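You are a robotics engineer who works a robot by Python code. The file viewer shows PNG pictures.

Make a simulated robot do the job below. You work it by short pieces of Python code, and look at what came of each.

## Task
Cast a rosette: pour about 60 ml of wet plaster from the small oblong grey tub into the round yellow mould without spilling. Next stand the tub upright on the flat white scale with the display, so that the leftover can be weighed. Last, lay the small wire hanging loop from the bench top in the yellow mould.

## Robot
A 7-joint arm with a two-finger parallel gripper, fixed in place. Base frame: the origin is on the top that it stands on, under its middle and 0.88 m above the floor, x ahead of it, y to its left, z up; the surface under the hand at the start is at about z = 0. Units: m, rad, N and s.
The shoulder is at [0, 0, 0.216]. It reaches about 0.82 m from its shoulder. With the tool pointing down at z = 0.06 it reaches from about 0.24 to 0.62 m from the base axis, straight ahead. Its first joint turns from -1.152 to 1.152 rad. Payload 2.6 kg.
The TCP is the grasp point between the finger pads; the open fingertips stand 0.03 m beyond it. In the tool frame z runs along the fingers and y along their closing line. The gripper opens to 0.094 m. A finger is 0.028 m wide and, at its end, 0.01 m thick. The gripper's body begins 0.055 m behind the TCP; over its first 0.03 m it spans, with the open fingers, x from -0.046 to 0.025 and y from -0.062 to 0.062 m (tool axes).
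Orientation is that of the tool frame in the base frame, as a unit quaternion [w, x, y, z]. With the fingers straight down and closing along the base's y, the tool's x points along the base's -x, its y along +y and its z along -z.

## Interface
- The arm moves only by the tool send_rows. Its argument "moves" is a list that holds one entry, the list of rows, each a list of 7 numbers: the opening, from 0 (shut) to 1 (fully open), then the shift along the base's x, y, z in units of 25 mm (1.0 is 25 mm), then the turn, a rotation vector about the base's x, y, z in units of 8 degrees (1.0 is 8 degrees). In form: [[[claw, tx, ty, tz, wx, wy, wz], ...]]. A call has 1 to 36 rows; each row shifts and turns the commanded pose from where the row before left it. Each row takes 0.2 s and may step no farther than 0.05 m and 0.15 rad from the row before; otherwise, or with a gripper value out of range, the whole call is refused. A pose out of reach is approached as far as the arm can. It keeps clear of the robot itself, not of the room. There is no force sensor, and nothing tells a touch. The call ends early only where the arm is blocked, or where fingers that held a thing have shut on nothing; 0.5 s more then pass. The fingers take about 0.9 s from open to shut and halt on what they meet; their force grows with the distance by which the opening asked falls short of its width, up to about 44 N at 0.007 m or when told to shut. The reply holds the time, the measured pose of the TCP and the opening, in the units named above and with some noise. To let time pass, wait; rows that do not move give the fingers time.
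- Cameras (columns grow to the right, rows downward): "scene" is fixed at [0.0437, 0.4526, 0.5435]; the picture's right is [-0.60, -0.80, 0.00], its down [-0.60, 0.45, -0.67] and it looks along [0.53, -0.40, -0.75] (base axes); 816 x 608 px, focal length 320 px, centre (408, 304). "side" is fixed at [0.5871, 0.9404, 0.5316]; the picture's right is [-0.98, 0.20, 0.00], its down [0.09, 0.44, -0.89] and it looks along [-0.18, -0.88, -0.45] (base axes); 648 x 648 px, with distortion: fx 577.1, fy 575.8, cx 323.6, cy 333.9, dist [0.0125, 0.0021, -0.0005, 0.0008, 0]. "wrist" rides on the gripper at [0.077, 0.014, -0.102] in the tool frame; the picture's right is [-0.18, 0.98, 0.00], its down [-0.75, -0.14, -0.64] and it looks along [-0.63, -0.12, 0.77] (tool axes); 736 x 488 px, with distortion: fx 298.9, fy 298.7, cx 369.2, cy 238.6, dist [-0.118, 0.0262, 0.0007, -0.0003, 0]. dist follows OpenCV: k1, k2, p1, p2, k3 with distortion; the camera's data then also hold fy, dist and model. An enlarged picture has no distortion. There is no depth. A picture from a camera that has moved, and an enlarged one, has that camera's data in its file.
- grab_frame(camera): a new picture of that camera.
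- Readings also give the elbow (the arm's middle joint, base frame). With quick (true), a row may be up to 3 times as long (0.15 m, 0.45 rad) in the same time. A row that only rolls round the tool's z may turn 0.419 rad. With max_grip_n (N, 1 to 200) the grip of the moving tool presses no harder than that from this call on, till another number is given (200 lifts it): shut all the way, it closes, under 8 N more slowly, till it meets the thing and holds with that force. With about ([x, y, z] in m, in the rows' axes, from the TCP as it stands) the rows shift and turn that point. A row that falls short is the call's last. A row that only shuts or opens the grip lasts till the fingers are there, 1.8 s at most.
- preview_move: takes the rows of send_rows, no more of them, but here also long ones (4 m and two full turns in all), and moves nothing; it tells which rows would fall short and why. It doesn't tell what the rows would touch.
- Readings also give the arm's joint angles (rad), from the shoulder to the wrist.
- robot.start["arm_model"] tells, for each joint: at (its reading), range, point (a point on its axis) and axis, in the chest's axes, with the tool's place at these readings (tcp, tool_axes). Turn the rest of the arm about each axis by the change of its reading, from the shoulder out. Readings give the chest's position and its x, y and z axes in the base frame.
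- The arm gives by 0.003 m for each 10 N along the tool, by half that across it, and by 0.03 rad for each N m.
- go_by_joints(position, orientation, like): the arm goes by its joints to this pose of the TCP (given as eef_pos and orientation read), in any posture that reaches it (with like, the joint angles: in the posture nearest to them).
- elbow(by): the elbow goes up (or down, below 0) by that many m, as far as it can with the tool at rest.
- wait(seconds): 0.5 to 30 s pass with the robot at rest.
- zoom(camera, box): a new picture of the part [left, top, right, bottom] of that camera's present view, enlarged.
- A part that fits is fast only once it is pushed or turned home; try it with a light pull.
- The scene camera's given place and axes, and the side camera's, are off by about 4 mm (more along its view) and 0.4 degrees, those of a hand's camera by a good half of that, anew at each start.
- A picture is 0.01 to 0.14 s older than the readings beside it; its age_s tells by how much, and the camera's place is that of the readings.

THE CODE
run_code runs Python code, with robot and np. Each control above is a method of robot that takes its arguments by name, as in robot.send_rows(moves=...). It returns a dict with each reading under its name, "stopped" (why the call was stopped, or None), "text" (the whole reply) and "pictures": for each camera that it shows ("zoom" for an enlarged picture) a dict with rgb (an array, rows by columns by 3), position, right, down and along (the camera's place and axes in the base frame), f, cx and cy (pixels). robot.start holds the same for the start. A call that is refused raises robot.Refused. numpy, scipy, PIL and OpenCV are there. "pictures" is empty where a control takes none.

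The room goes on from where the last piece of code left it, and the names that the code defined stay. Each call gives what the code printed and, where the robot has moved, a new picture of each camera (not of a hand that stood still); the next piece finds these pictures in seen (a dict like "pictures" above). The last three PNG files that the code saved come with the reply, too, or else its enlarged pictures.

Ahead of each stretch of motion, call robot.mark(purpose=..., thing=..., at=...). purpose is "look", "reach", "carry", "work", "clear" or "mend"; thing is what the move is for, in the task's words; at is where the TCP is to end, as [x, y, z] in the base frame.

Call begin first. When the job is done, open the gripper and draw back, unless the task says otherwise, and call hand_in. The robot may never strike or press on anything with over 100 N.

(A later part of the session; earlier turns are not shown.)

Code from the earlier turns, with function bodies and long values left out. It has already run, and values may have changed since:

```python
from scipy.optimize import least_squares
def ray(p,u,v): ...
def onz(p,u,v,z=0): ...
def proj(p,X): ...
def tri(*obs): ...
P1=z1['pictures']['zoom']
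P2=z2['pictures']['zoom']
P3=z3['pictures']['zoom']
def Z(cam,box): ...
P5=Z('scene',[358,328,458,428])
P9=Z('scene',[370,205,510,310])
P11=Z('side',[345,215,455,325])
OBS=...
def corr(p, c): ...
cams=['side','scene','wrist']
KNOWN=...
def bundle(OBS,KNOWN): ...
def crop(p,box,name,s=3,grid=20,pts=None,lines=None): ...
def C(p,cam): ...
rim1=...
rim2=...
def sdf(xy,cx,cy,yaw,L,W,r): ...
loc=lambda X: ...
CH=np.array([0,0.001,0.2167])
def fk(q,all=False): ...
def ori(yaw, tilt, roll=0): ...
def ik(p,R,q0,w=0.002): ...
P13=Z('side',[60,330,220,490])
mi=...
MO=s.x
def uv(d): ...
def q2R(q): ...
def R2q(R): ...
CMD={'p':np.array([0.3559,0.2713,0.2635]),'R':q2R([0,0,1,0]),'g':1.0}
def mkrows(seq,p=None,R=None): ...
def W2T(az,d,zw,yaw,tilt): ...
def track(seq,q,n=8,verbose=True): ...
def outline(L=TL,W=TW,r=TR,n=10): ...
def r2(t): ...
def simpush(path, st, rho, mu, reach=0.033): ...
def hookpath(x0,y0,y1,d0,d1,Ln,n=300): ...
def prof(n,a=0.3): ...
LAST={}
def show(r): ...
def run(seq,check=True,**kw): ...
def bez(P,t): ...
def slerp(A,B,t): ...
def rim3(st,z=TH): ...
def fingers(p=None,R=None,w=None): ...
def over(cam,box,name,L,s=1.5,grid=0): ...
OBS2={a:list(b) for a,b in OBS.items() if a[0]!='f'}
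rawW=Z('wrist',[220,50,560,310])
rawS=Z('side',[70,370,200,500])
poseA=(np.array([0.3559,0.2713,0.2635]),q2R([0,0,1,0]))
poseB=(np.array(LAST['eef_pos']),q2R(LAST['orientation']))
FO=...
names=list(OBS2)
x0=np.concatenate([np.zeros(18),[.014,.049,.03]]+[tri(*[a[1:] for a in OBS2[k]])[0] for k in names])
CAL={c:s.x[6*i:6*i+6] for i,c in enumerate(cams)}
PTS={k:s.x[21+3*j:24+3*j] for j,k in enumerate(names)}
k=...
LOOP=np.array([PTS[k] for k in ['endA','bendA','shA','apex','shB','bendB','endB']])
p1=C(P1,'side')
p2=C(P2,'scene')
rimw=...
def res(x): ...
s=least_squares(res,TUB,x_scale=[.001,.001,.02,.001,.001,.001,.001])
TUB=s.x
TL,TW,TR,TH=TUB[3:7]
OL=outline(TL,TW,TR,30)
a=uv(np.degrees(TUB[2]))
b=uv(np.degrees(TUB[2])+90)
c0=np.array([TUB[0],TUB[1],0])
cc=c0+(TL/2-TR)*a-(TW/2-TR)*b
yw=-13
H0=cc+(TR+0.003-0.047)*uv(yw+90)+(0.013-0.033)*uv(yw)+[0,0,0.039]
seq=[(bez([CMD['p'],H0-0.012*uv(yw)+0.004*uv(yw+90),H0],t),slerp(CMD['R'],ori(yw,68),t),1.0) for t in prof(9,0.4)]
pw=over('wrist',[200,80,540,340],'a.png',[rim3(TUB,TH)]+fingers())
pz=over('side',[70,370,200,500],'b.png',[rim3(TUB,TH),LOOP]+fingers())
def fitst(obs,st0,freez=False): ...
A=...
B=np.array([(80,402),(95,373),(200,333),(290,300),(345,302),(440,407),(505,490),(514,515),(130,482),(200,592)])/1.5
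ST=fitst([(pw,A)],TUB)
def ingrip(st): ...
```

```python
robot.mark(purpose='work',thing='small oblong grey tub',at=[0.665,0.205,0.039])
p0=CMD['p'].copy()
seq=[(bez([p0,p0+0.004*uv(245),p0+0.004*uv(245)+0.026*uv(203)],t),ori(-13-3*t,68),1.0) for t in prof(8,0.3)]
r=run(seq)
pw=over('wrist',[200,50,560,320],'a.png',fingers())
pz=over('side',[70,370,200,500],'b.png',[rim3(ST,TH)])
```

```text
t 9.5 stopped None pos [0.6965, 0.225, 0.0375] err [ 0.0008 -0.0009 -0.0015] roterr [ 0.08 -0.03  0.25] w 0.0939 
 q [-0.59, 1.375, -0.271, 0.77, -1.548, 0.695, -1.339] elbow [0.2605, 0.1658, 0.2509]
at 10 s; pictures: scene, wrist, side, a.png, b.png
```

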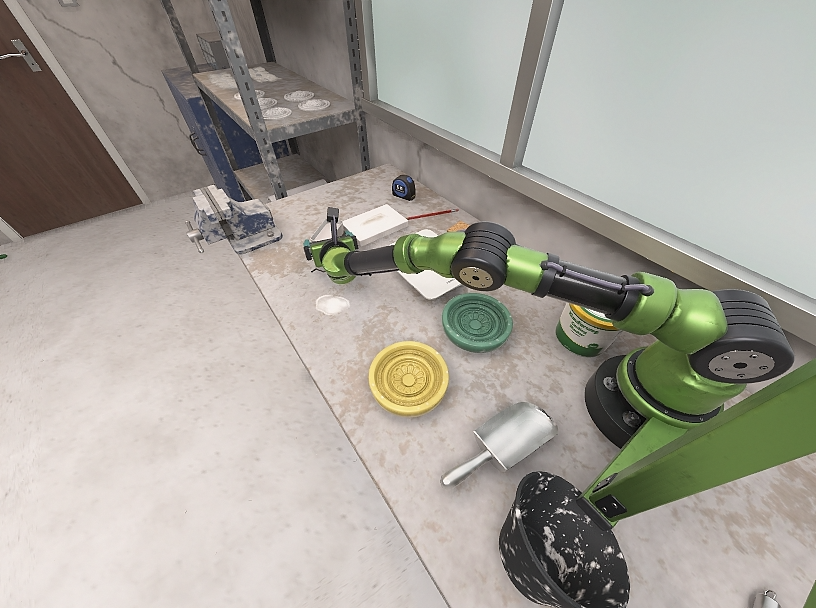

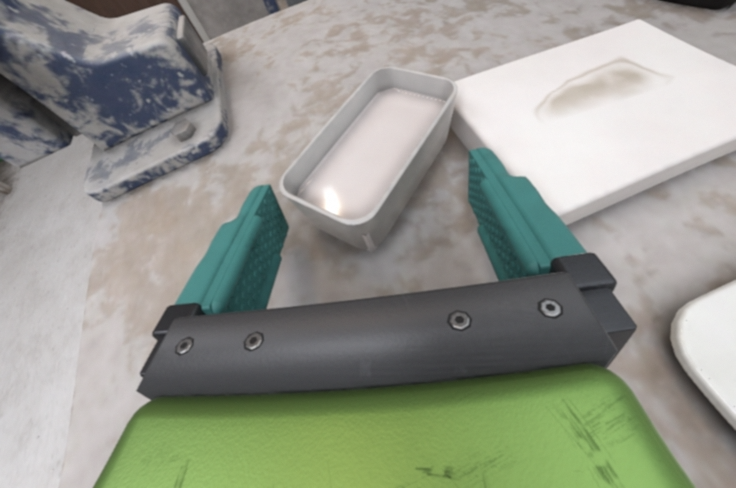

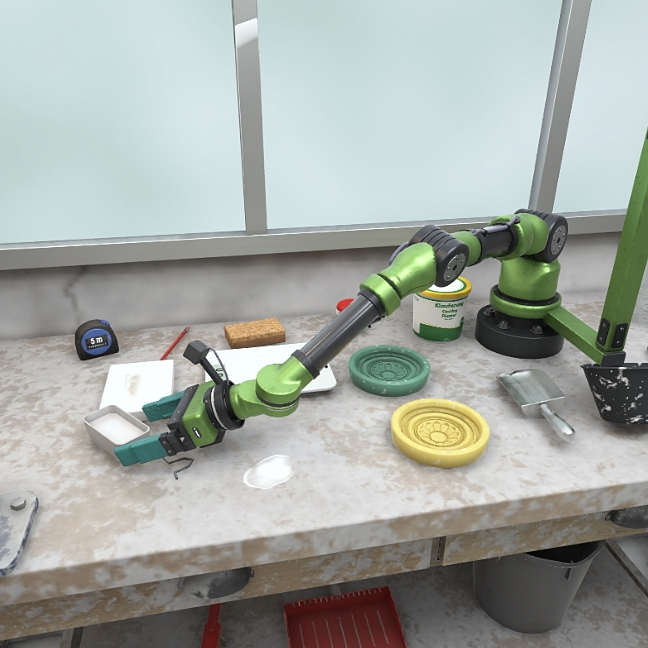

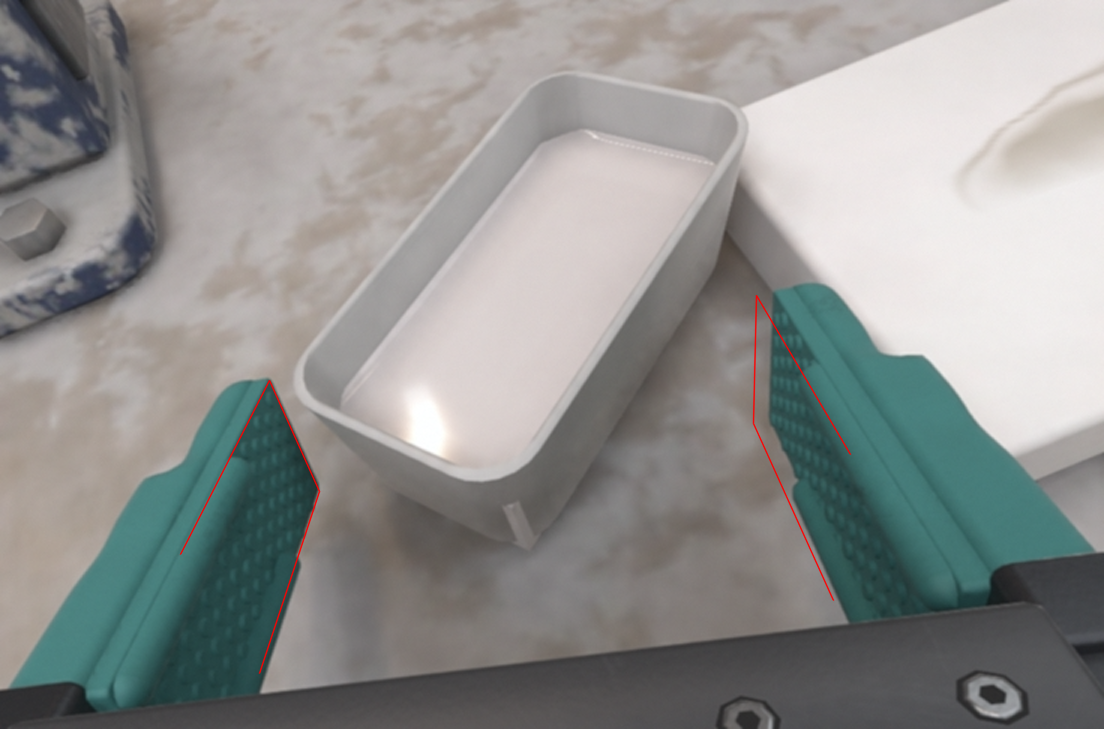

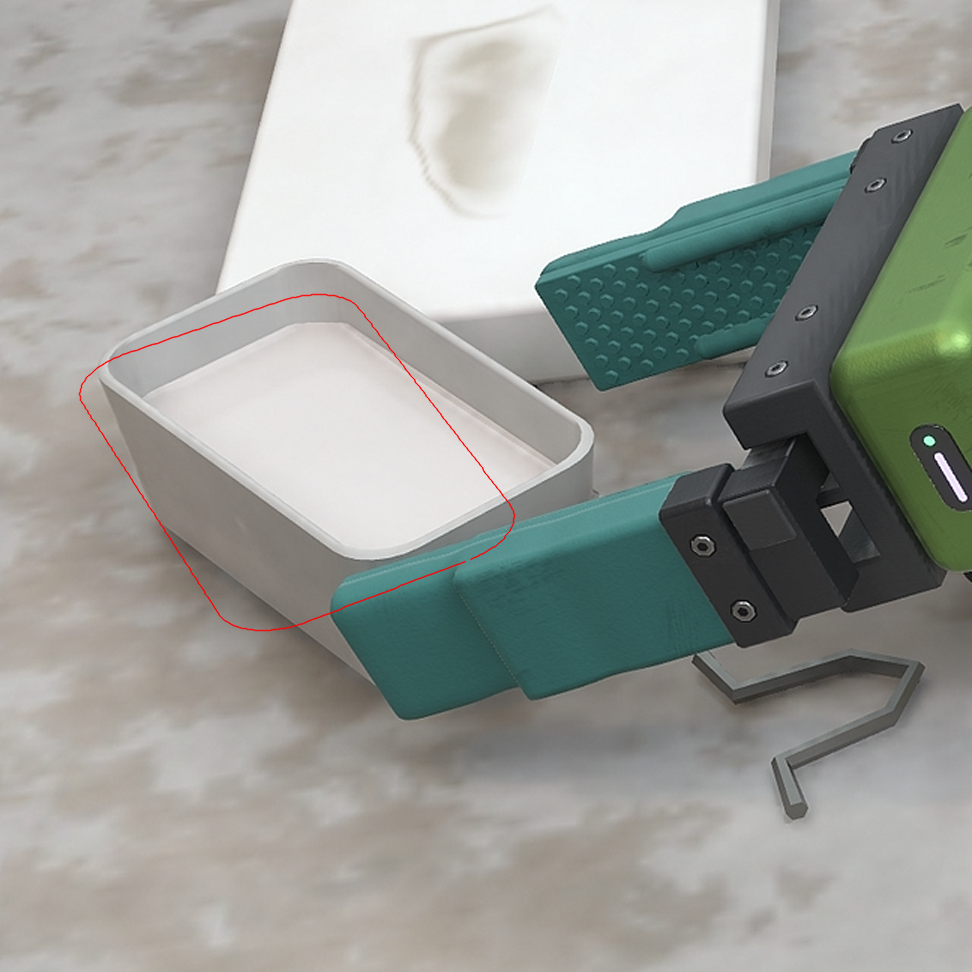

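```python
A=np.array([(294,380),(305,350),(420,215),(525,90),(570,71),(650,83),(725,99),(748,128),(740,158),(650,295),(530,460),(480,481),(440,468),(310,405)])/1.5
B=np.array([(98,367),(115,343),(200,303),(275,266),(310,259),(350,268),(460,335),(575,410),(594,435),(580,462),(480,513),(370,560),(330,548),(220,470),(112,392)])/1.5
ST1=ST.copy()
fitst([(pw,A)],ST);fitst([(pz,B)],ST);ST=fitst([(pw,A),(pz,B)],ST,True);ingrip(ST)
def corners(st,z=TH):
    d=(TH-z)*0.09;return np.array([[sx*(TL/2-d),sy*(TW/2-d)] for sx,sy in [(1,1),(1,-1),(-1,-1),(-1,1)]])@r2(st[2]).T+st[:2]
print(corners(ST1,0.019),corners(ST,0.019))
dth=ST[2]-ST1[2];print('pivot',np.linalg.solve(np.eye(2)-r2(dth),ST[:2]-r2(dth)@ST1[:2]))
```

```text
tub [0.7488 0.2024 2.2312 0.0396] 127.83814835215723 maxres 0.0011902919237700392
tub [0.7481 0.2042 2.2458 0.0396] 128.6757520803075 maxres 0.0011205062097875036
tub [0.7487 0.2029 2.2385 0.0392] 128.2540648309381 maxres 0.00144292552382869
hand yaw -15.71657356958282
sharp far corner [0.0297 0.0458]
round centre [0.0324 0.029 ]
sharp near corner [-0.0023  0.0019]
centre [ 0.0563 -0.0071]
right tip gap 0.01872977917383135
[[0.7107 0.2542]
 [0.7563 0.2763]
 [0.8005 0.1851]
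 [0.755  0.163 ]] [[0.6974 0.2271]
 [0.7372 0.2584]
 [0.8    0.1788]
 [0.7602 0.1474]]
pivot [0.8292 0.1795]
at 10 s; pictures: none, as the robot has not moved
```

```python
piv=np.array([0.7604,0.1465]);K0=corners(ST)[1]
def hp(t,D=31):
    K=piv+r2(np.radians(D*t))@(K0-piv);g=-16-5*t
    return np.array([*K,0.046])-(0.014+0.007*t)*uv(g)-0.047*uv(g+90)+[-0.0005,0.001,0],ori(g,68)
p0=CMD['p'].copy();pa=hp(0)[0]+0.002*uv(74)
seq=[(bez([p0,(p0+pa)/2+0.004*uv(74),pa],t),ori(-16,68),1.0) for t in prof(5,0.4)]+[(*hp(t),1.0) for t in prof(14,0.25)]
print(p0,pa,hp(1)[0])
robot.mark(purpose='work',thing='small oblong grey tub',at=[float(v) for v in hp(1)[0]])
r=run(seq)
pw=over('wrist',[200,50,560,320],'a.png',fingers())
pz=over('side',[80,360,210,490],'b.png',[rim3(ST,TH),LOOP])
```

```text
[0.6957 0.2259 0.039 ] [0.7112 0.2227 0.046 ] [0.6448 0.1975 0.046 ]
t 13.6 stopped None pos [0.6449, 0.1968, 0.0438] err [ 0.0001 -0.0007 -0.0022] roterr [ 0.12 -0.15 -0.02] w 0.0939 
 q [-0.695, 1.194, -0.34, 1.168, -1.705, 0.735, -1.038] elbow [0.235, 0.186, 0.3075]
at 14 s; pictures: scene, wrist, side, a.png, b.png
```

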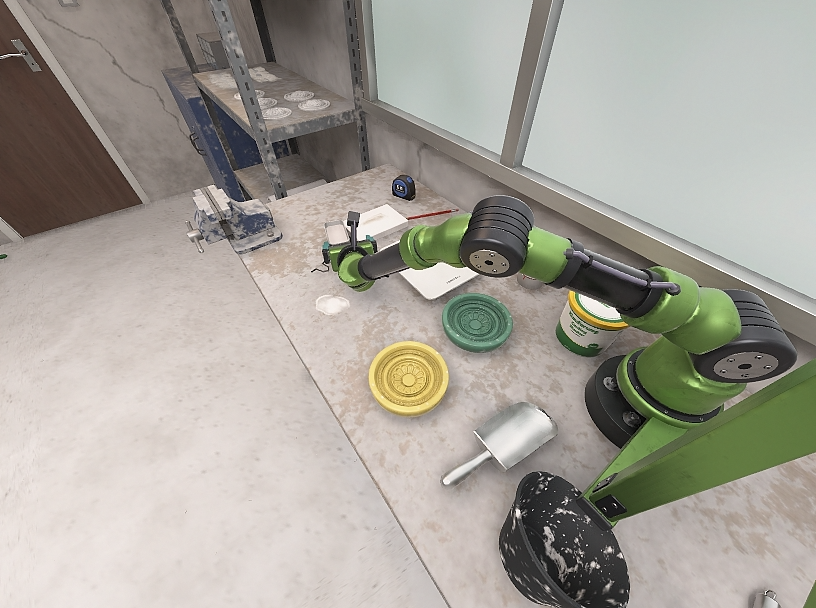

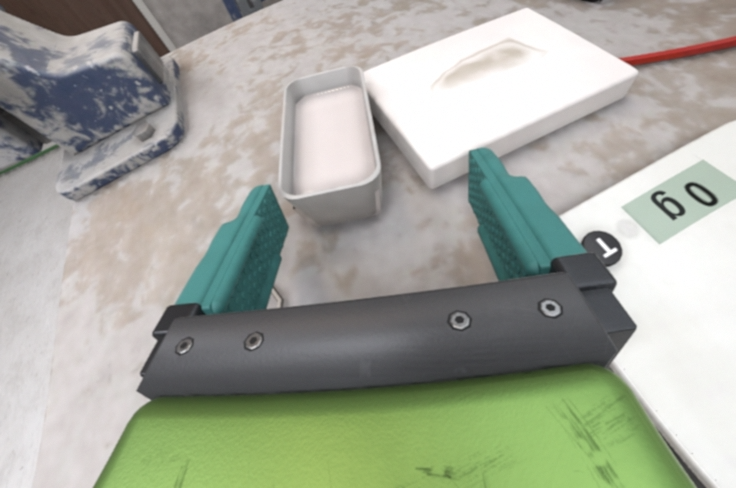

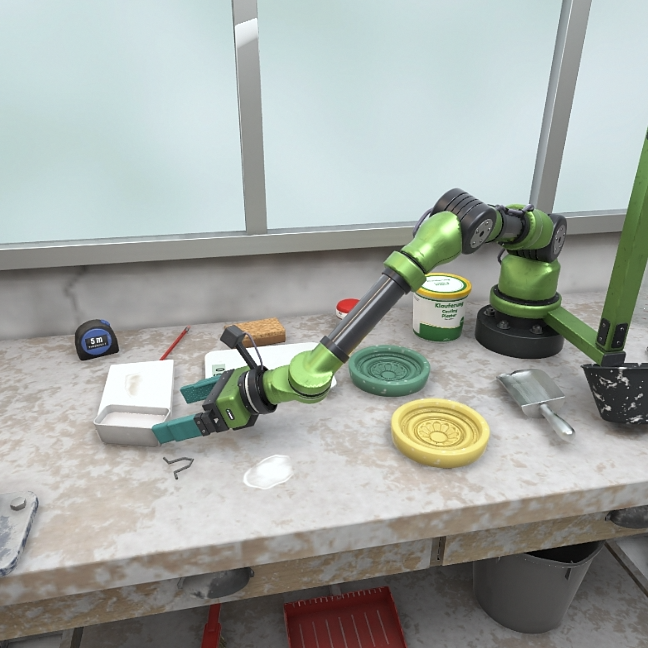

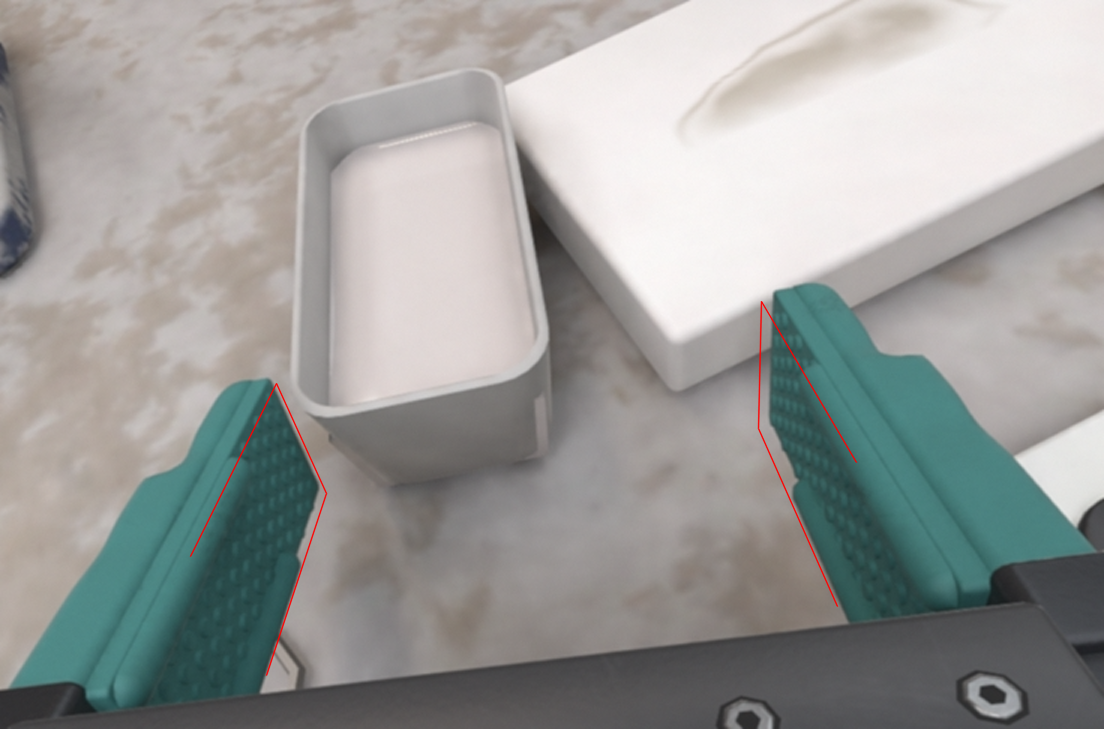

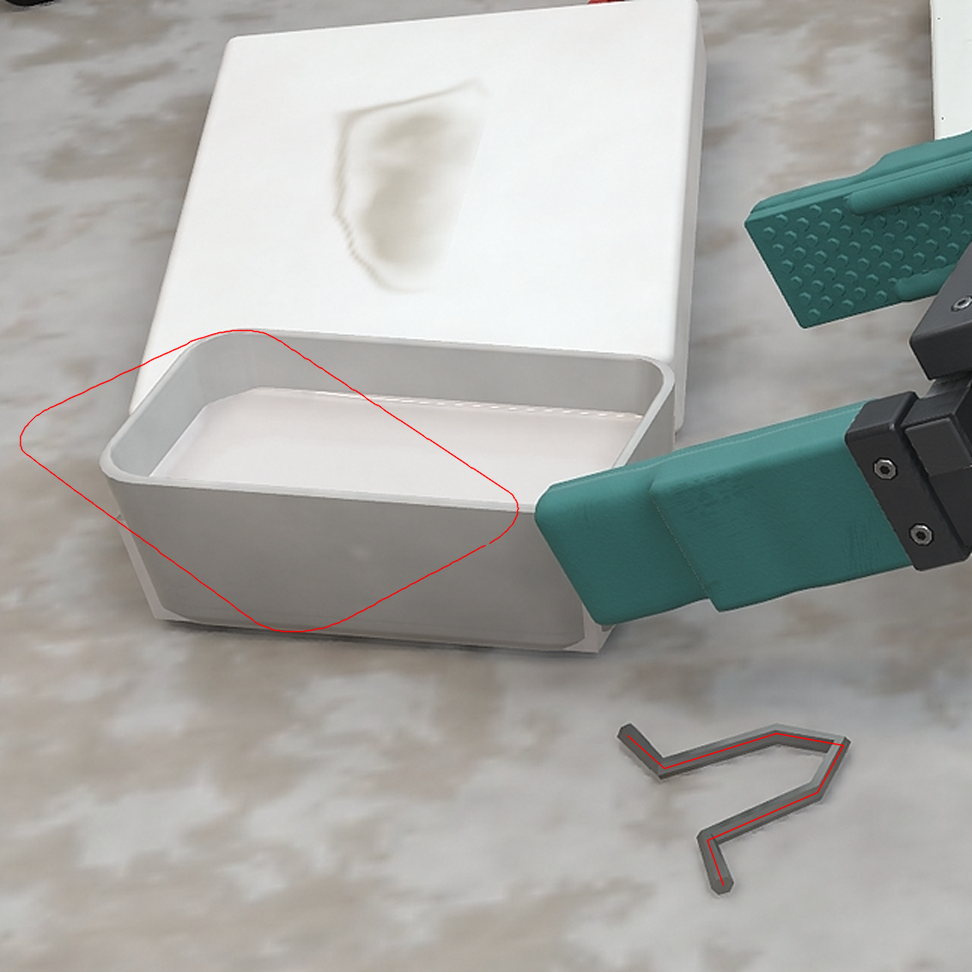

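```python
A=np.array([(291,380),(294,260),(300,135),(318,106),(400,85),(470,68),(497,74),(507,100),(528,220),(549,325),(540,360),(515,377),(420,400),(335,418),(303,408)])/1.5
B=np.array([(100,465),(110,442),(150,392),(190,344),(230,330),(320,335),(480,345),(640,356),(668,366),(673,386),(645,428),(500,510),(300,495),(140,483)])/1.5
fitst([(pw,A)],[.72,.19,2.78]);fitst([(pz,B)],[.72,.19,2.78]);ST=fitst([(pw,A),(pz,B)],[.72,.19,2.78],True);ingrip(ST)
print('slab',onz(pw,680/1.5,342/1.5,0.0193),onz(pw,680/1.5,390/1.5,0))
g=np.degrees(ST[2])-180
for off in (0.005,0.01,0.015):
  for tl in (60,63,66):
    T=np.array([*ST[:2],0.044])-off*uv(g);print(off,tl,np.linalg.norm(T-0.2*ori(g,tl)[:,2]-CH))
```

```text
tub [0.7282 0.1886 2.8312 0.0396] 162.21652776344098 maxres 0.0016692279341965696
tub [0.7265 0.1885 2.8291 0.0396] 162.0983511035891 maxres 0.0012030712870759776
tub [0.7269 0.189  2.8315 0.0402] 162.2358180343266 maxres 0.001783743278721453
hand yaw -20.951646305492172
sharp far corner [0.0254 0.0463]
round centre [0.038  0.0349]
sharp near corner [ 0.0284 -0.008 ]
centre [0.0794 0.022 ]
right tip gap 0.04001016275425748
slab [0.6775 0.1466 0.0193] [0.6782 0.1458 0.    ]
0.005 60 0.6119545904188439
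0.005 63 0.6094035817801915
0.005 66 0.6074193799337523
0.01 60 0.6082324253712333
0.01 63 0.605706983834273
0.01 66 0.6037479654335062
0.015 60 0.6045286972603127
0.015 63 0.6020292144445301
0.015 66 0.6000957493692921
at 14 s; pictures: none, as the robot has not moved
```

```python
GT=66;g=-17.8
G=np.array([0.7272,0.1890,0.0475])-0.008*uv(g)
robot.mark(purpose='reach',thing='small oblong grey tub',at=[float(v) for v in G])
p0=CMD['p'].copy();R0=CMD['R'].copy()
seq=[(bez([p0,G-0.062*uv(g),G-0.035*uv(g),G],t),slerp(R0,ori(g,GT),min(1,t*1.4)),1.0 if t<0.5 else 0.78) for t in prof(10,0.35)]
r=run(seq)
pw=over('wrist',[200,80,560,350],'a.png',fingers()+[rim3(ST,TH)])
pz=over('side',[80,360,210,490],'b.png',[rim3(ST,TH),LOOP])
```

```text
t 16.0 stopped None pos [0.7186, 0.1903, 0.0472] err [-0.001  -0.0011 -0.0003] roterr [-0.06 -0.21  0.1 ] w 0.0732 
 q [-0.485, 1.395, -0.185, 0.658, -1.487, 0.7, -1.517] elbow [0.2748, 0.1424, 0.2454]
at 16 s; pictures: scene, wrist, side, a.png, b.png
```

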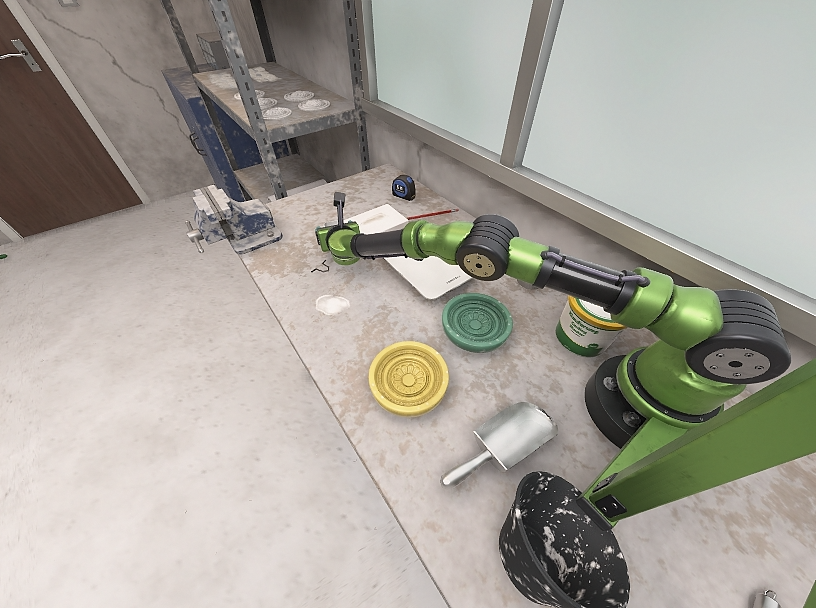

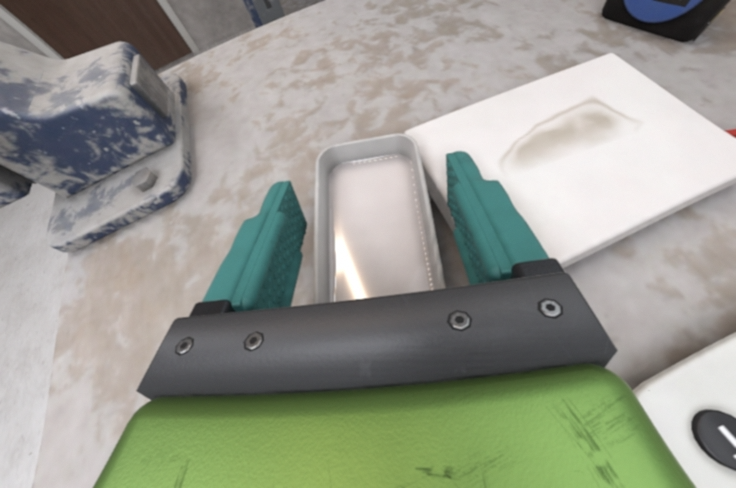

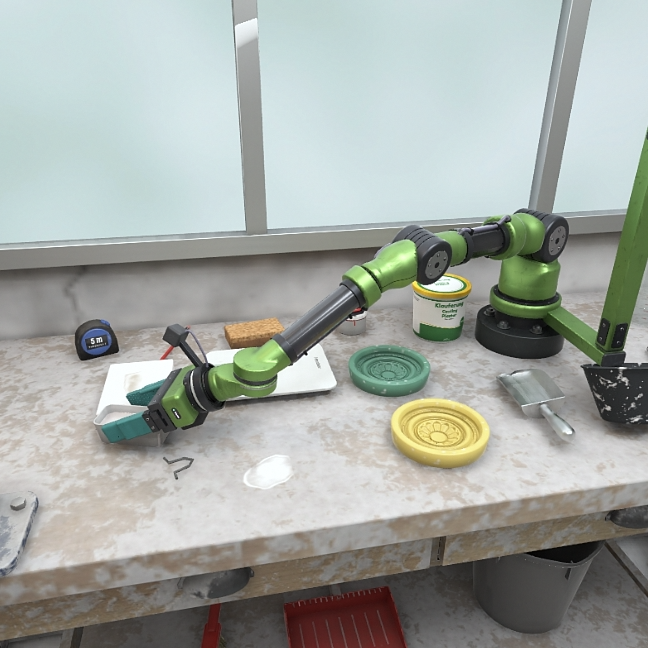

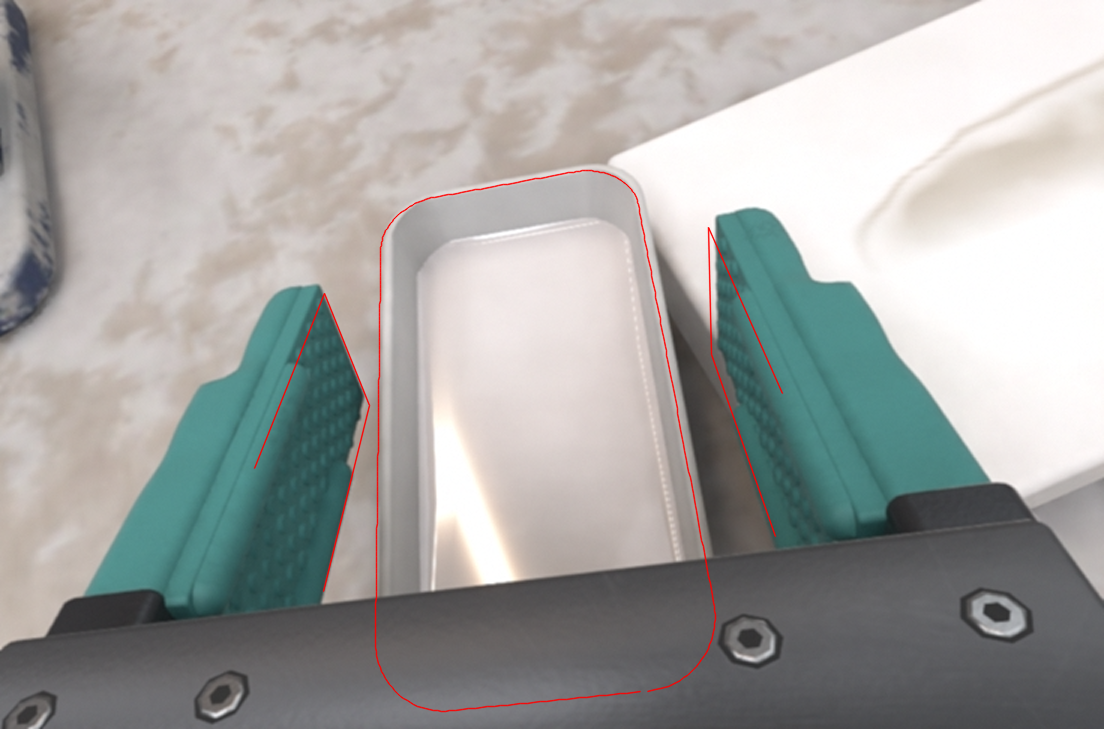

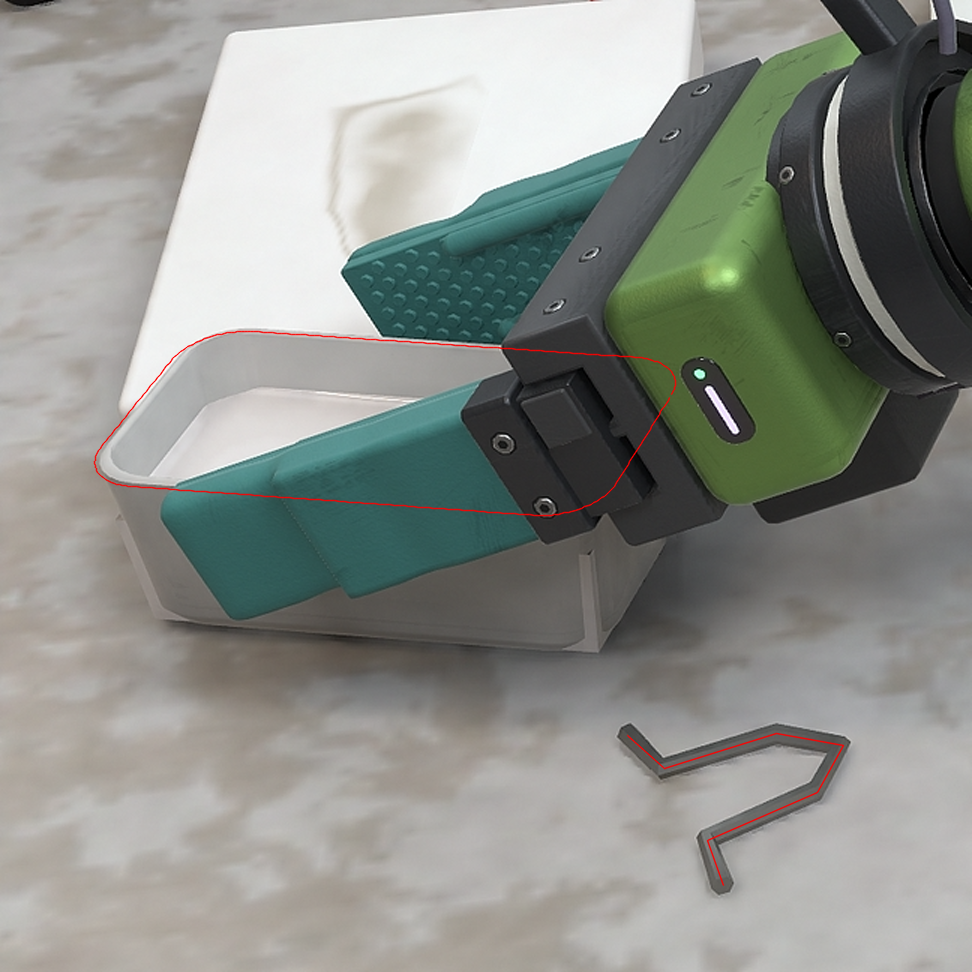

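```python
r=run([(CMD['p'],CMD['R'],0.0)],check=False,max_grip_n=28)
GP=np.array(LAST['eef_pos']);GR=q2R(LAST['orientation'])
pw=over('wrist',[260,110,500,310],'a.png',[])
W_grip=pw
pz=over('side',[80,360,210,490],'b.png',[rim3(ST,TH)])
```

```text
t 17.2 stopped None pos [0.7193, 0.19, 0.0461] err [-0.0003 -0.0014 -0.0014] roterr [-0.19  0.16 -0.04] w 0.0578 
 q [-0.482, 1.398, -0.178, 0.651, -1.48, 0.707, -1.534] elbow [0.2771, 0.1411, 0.2409]
at 17 s; pictures: scene, wrist, side, a.png, b.png
```

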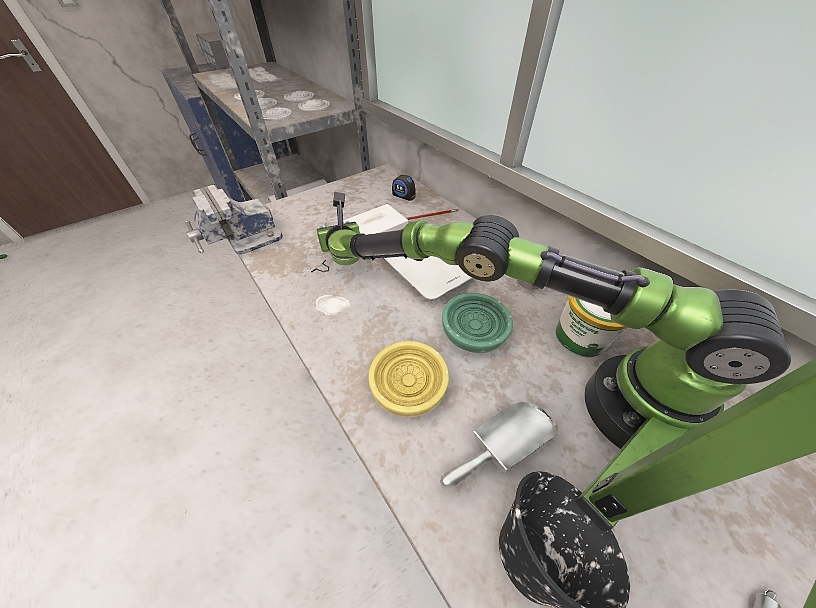

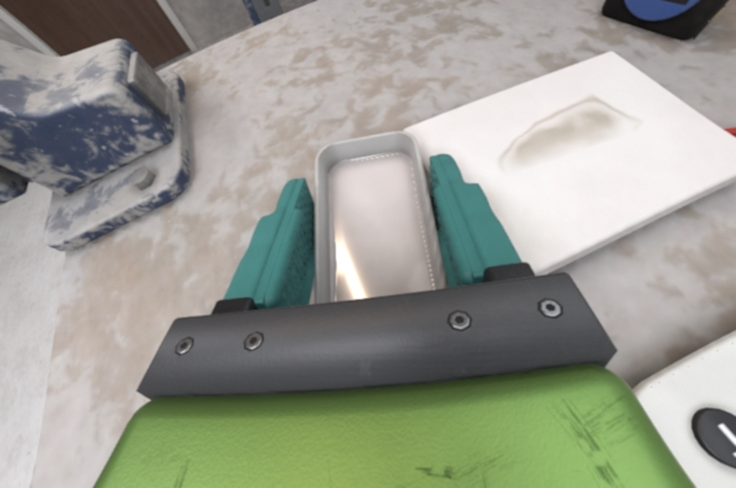

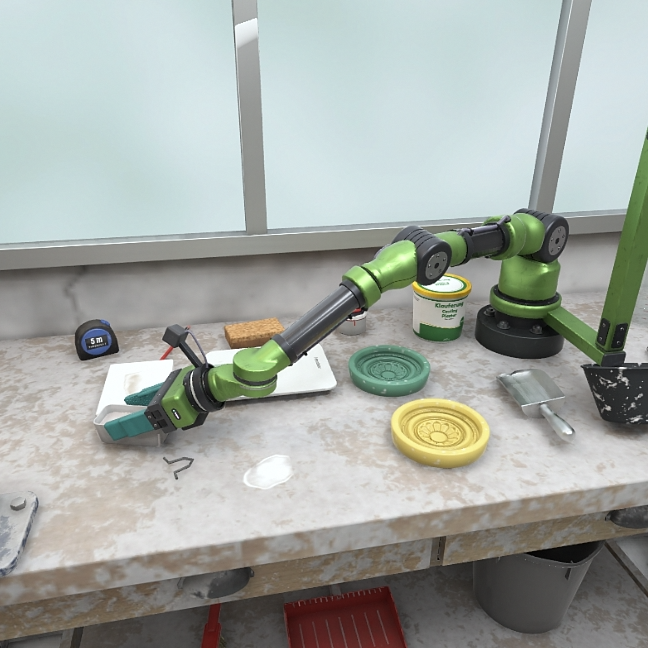

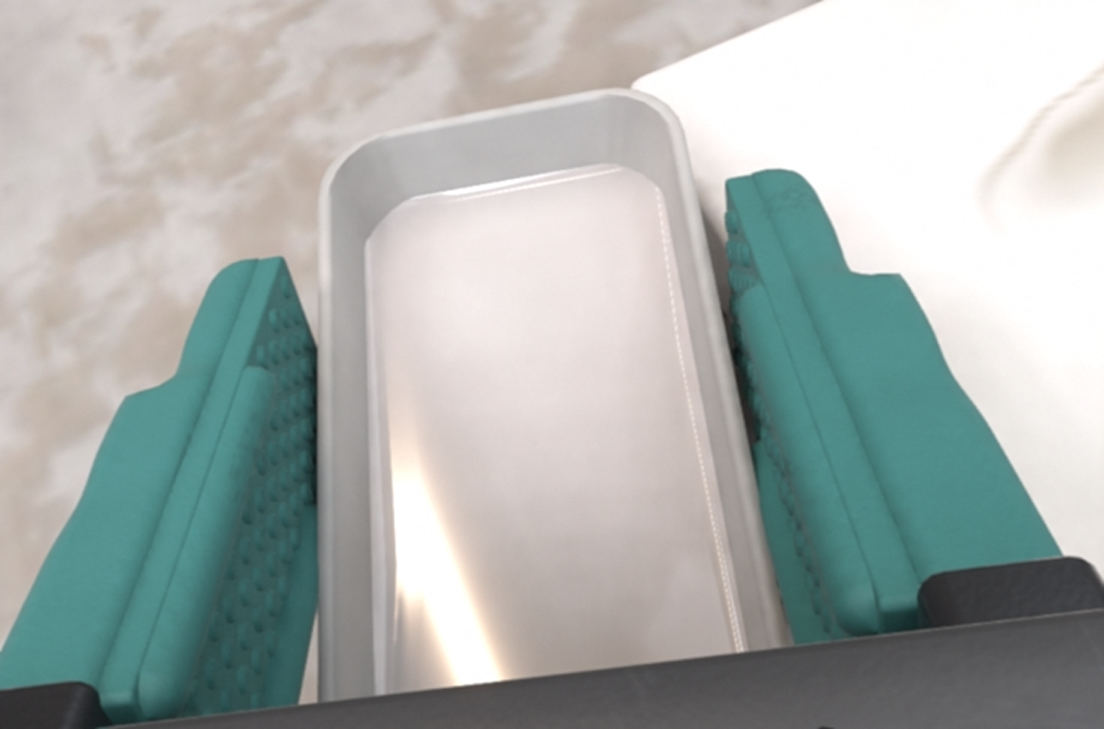

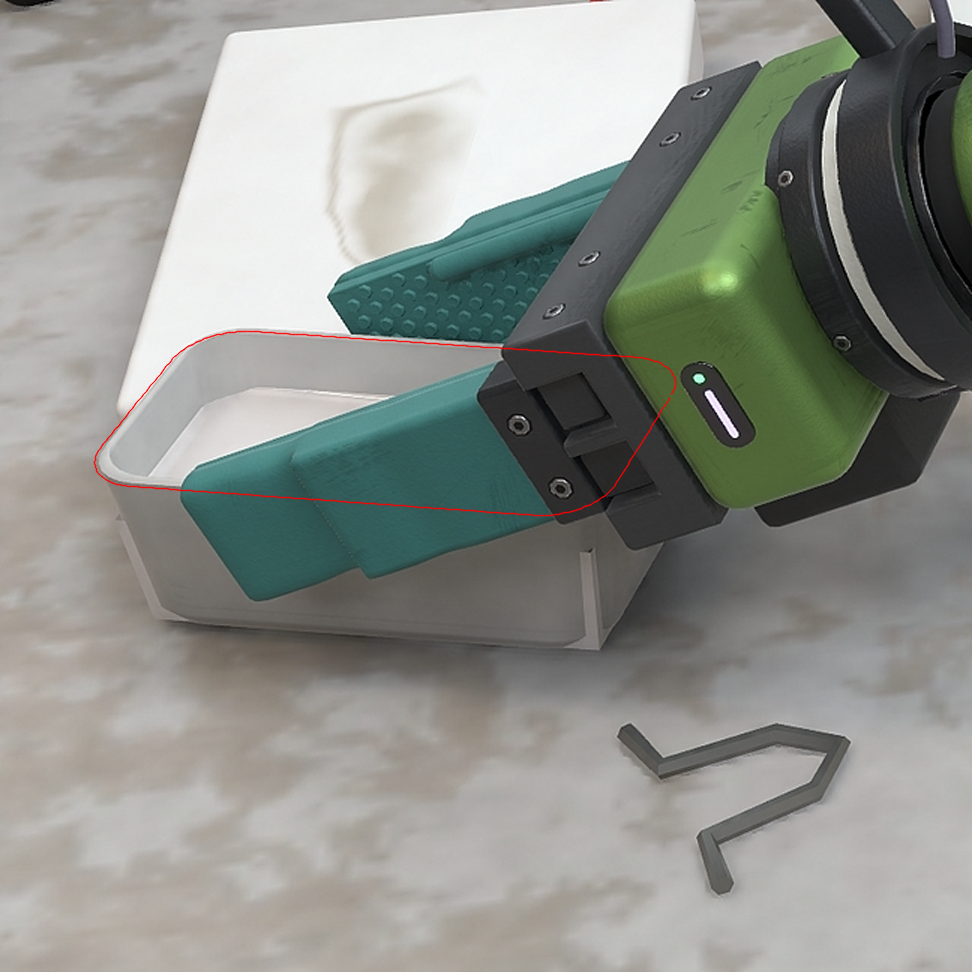

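```python
robot.mark(purpose='carry',thing='small oblong grey tub',at=[0.285,0.22,0.10])
p0=CMD['p'].copy()
r=run([(p0+t*np.array([0,0.002,0.009]),CMD['R'],0.0) for t in prof(4,0.4)])
pw=over('wrist',[260,110,500,310],'a.png',[])
pz=over('side',[80,360,210,490],'b.png',[rim3(ST,TH)])
```

```text
t 18.4 stopped None pos [0.7186, 0.1925, 0.0545] err [-0.001  -0.0009 -0.002 ] roterr [-0.19  0.16 -0.04] w 0.0578 
 q [-0.483, 1.381, -0.173, 0.656, -1.47, 0.714, -1.557] elbow [0.2757, 0.1378, 0.2487]
at 18 s; pictures: scene, wrist, side, a.png, b.png
```

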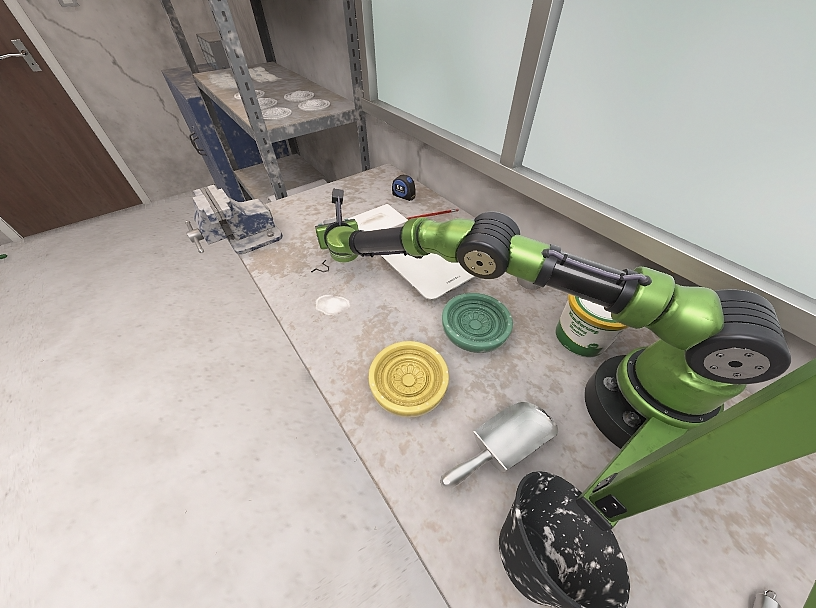

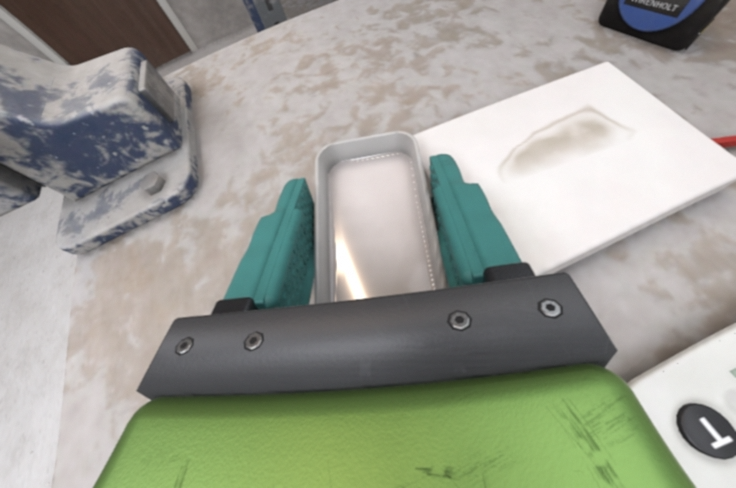

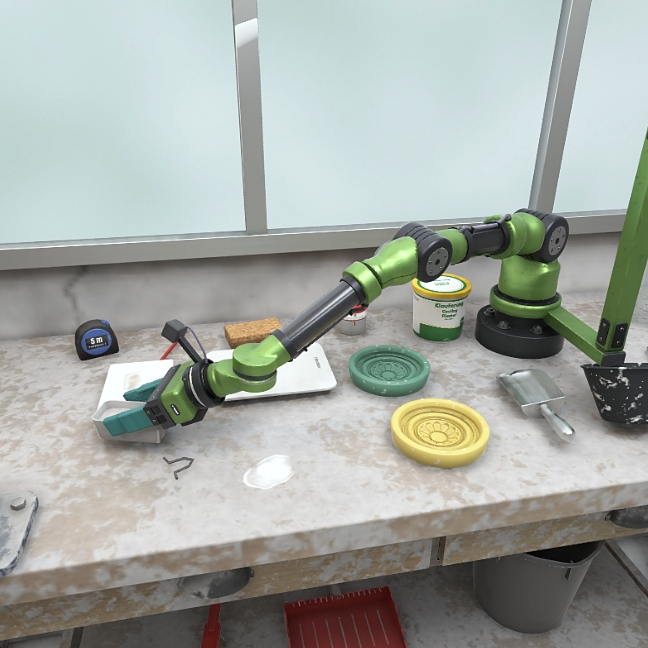

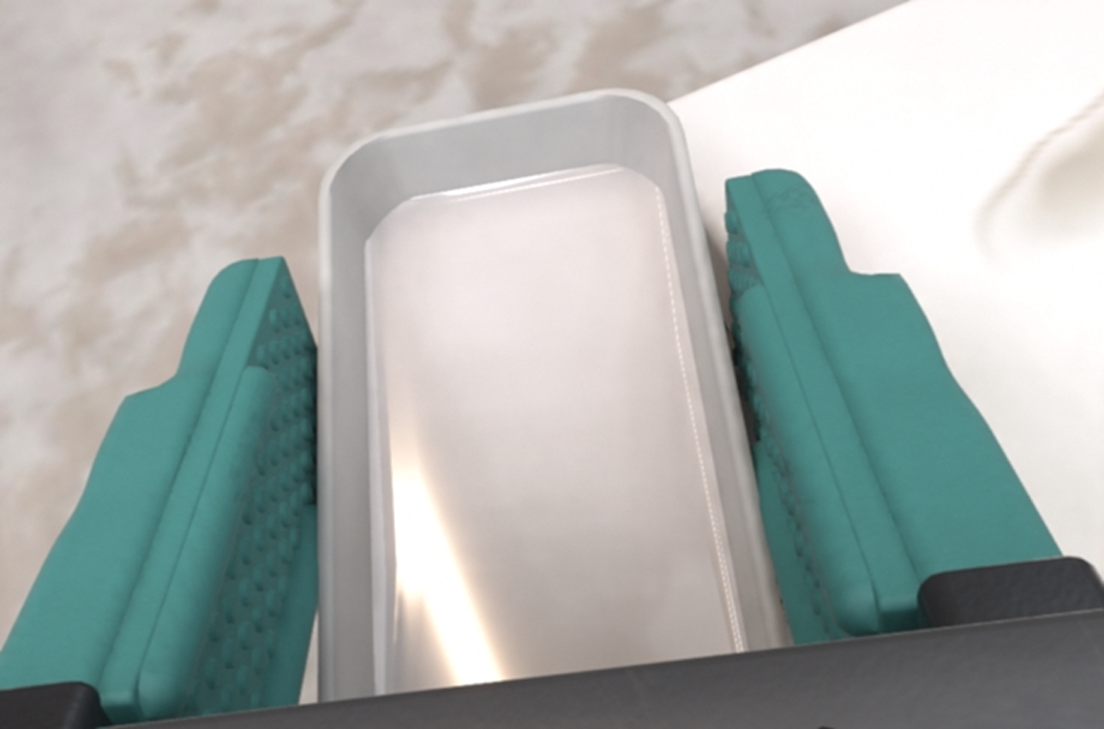

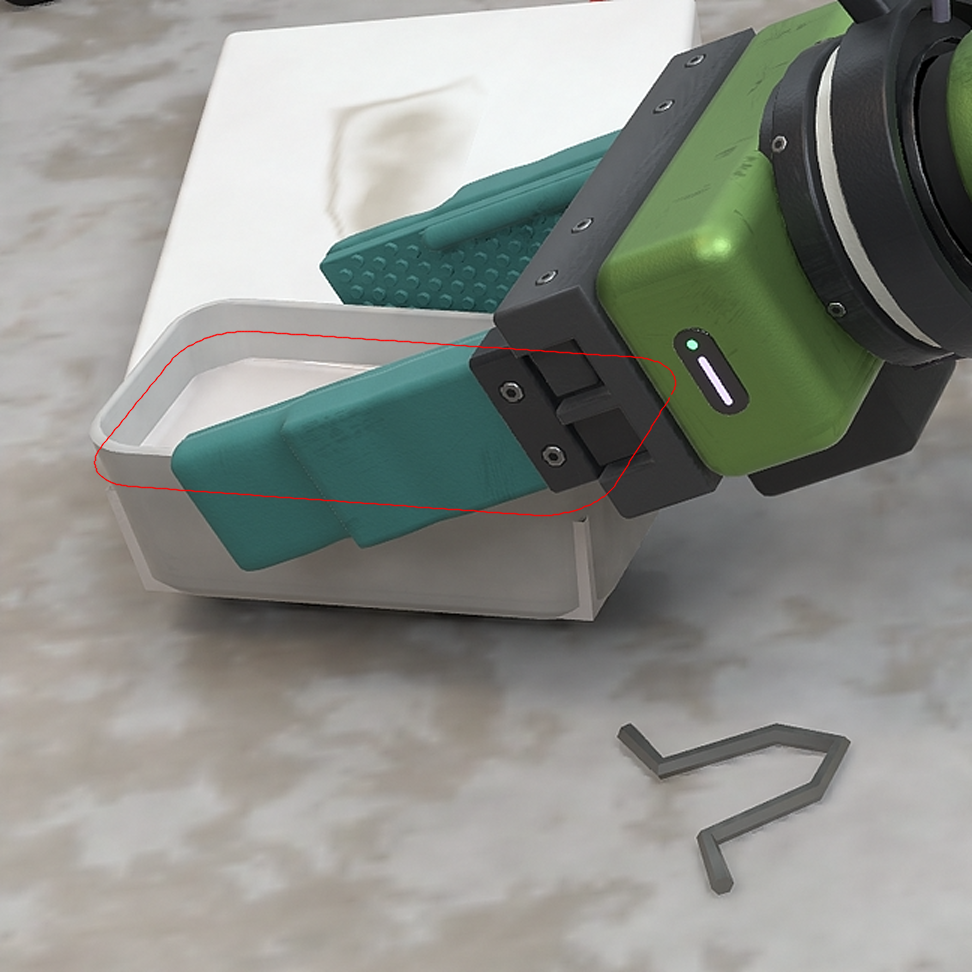

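```python
p3=C(P3,'side');p5=C(P5,'scene')
mi=[((p3 if i<14 else p5),u,v) for i,(_,u,v) in enumerate(mi)]
def rr(x):
    P=np.array([onz(p,u,v,x[3]) for p,u,v in mi]);return np.linalg.norm(P[:,:2]-x[:2],axis=1)-x[2]
MO=least_squares(rr,MO).x;print('mould',MO)
# tub frame (x toward the lip, z up, origin under its middle) in the tool frame
RT=ori(0,GT).T;PT=RT@np.array([0.0088,0,-0.0463])
LIP=PT+RT@np.array([TL/2,0,TH])
PY=95
def pourpose(th,back=0.008):
    R=ori(PY,GT-th);lip=np.array([MO[0],MO[1],0.0385+TH*np.cos(np.radians(th))])-back*uv(PY)
    return lip-R@LIP,R
qa=np.array(LAST['joint angles']);qa,_,_=ik(CMD['p'],CMD['R'],qa,w=0.001)
pe,Re=pourpose(0);print(pe)
qb,e1,e2=ik(pe,Re,np.array([-0.1,0.6,0,2.28,-1.3,-1.38,-2.5]),w=0.001);print(qa,qb,e1)
from scipy.special import comb
ND=7;ss=np.linspace(0,1,41)
def qpath(x,s):
    cp=np.vstack([qa,x.reshape(-1,7),qb]);B=np.stack([comb(ND,i)*s**i*(1-s)**(ND-i) for i in range(ND+1)],-1);return B@cp,cp
def res(x):
    Q,cp=qpath(x,ss);r=[]
    for s,q in zip(ss,Q):
        p,R=fk(q);zt=CMD['p'][2]+(0.105-CMD['p'][2])*(1-np.exp(-s/0.07))+(pe[2]-0.105)*s**4
        r+=list((R[2]-Re[2])*20)+[(p[2]-zt)*15]
    return np.r_[r,np.diff(cp,axis=0).ravel()*1.0,np.diff(cp,2,axis=0).ravel()*1.0]
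s=least_squares(res,np.linspace(qa,qb,ND+1)[1:-1].ravel());XS=s.x
def cpose(s):
    p,R=fk(qpath(XS,np.array(s))[0]);return p,np.degrees(np.arctan2(R[1,2],R[0,2]))
for t in np.linspace(0,1,11): print(qpath(XS,np.array(t))[0].round(2),cpose(t))
```

```text
mould [0.2795 0.2814 0.0618 0.0278]
[0.2856 0.2122 0.0848]
[-0.4838  1.3767 -0.1748  0.6601 -1.4726  0.7093 -1.5487] [-0.094   0.592   0.0025  2.2889 -1.2875 -1.3745 -2.4675] 5.153243066110557e-09
[-0.48  1.38 -0.17  0.66 -1.47  0.71 -1.55] (array([0.7196, 0.1934, 0.0565]), np.float64(-17.800002573618443))
[-0.44  1.32 -0.12  0.66 -1.42  0.4  -1.64] (array([0.7368, 0.2373, 0.0901]), np.float64(-0.6508323471107604))
[-0.41  1.27 -0.06  0.71 -1.37  0.11 -1.72] (array([0.7331, 0.2726, 0.1036]), np.float64(14.680568913272703))
[-0.37  1.22 -0.01  0.8  -1.32 -0.15 -1.79] (array([0.7135, 0.299 , 0.1068]), np.float64(28.598182685803227))
[-0.33  1.15  0.04  0.94 -1.29 -0.39 -1.86] (array([0.6802, 0.3166, 0.1057]), np.float64(41.39306382931588))
[-0.29  1.07  0.07  1.12 -1.26 -0.61 -1.93] (array([0.6343, 0.3249, 0.1038]), np.float64(53.25389574186445))
[-0.25  0.97  0.09  1.33 -1.24 -0.81 -2.  ] (array([0.5771, 0.323 , 0.102 ]), np.float64(64.22415087078147))
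[-0.21  0.87  0.1   1.55 -1.24 -0.98 -2.09] (array([0.5109, 0.3102, 0.0997]), np.float64(74.18312160070884))
[-0.17  0.77  0.09  1.79 -1.24 -1.14 -2.19] (array([0.4385, 0.2862, 0.0959]), np.float64(82.8680618686314))
[-0.13  0.67  0.06  2.04 -1.25 -1.27 -2.31] (array([0.3627, 0.2524, 0.0905]), np.float64(89.9283464627662))
[-0.09  0.59  0.    2.29 -1.29 -1.37 -2.47] (array([0.2856, 0.2122, 0.0848]), np.float64(94.99999935012333))
at 18 s; pictures: none, as the robot has not moved
```

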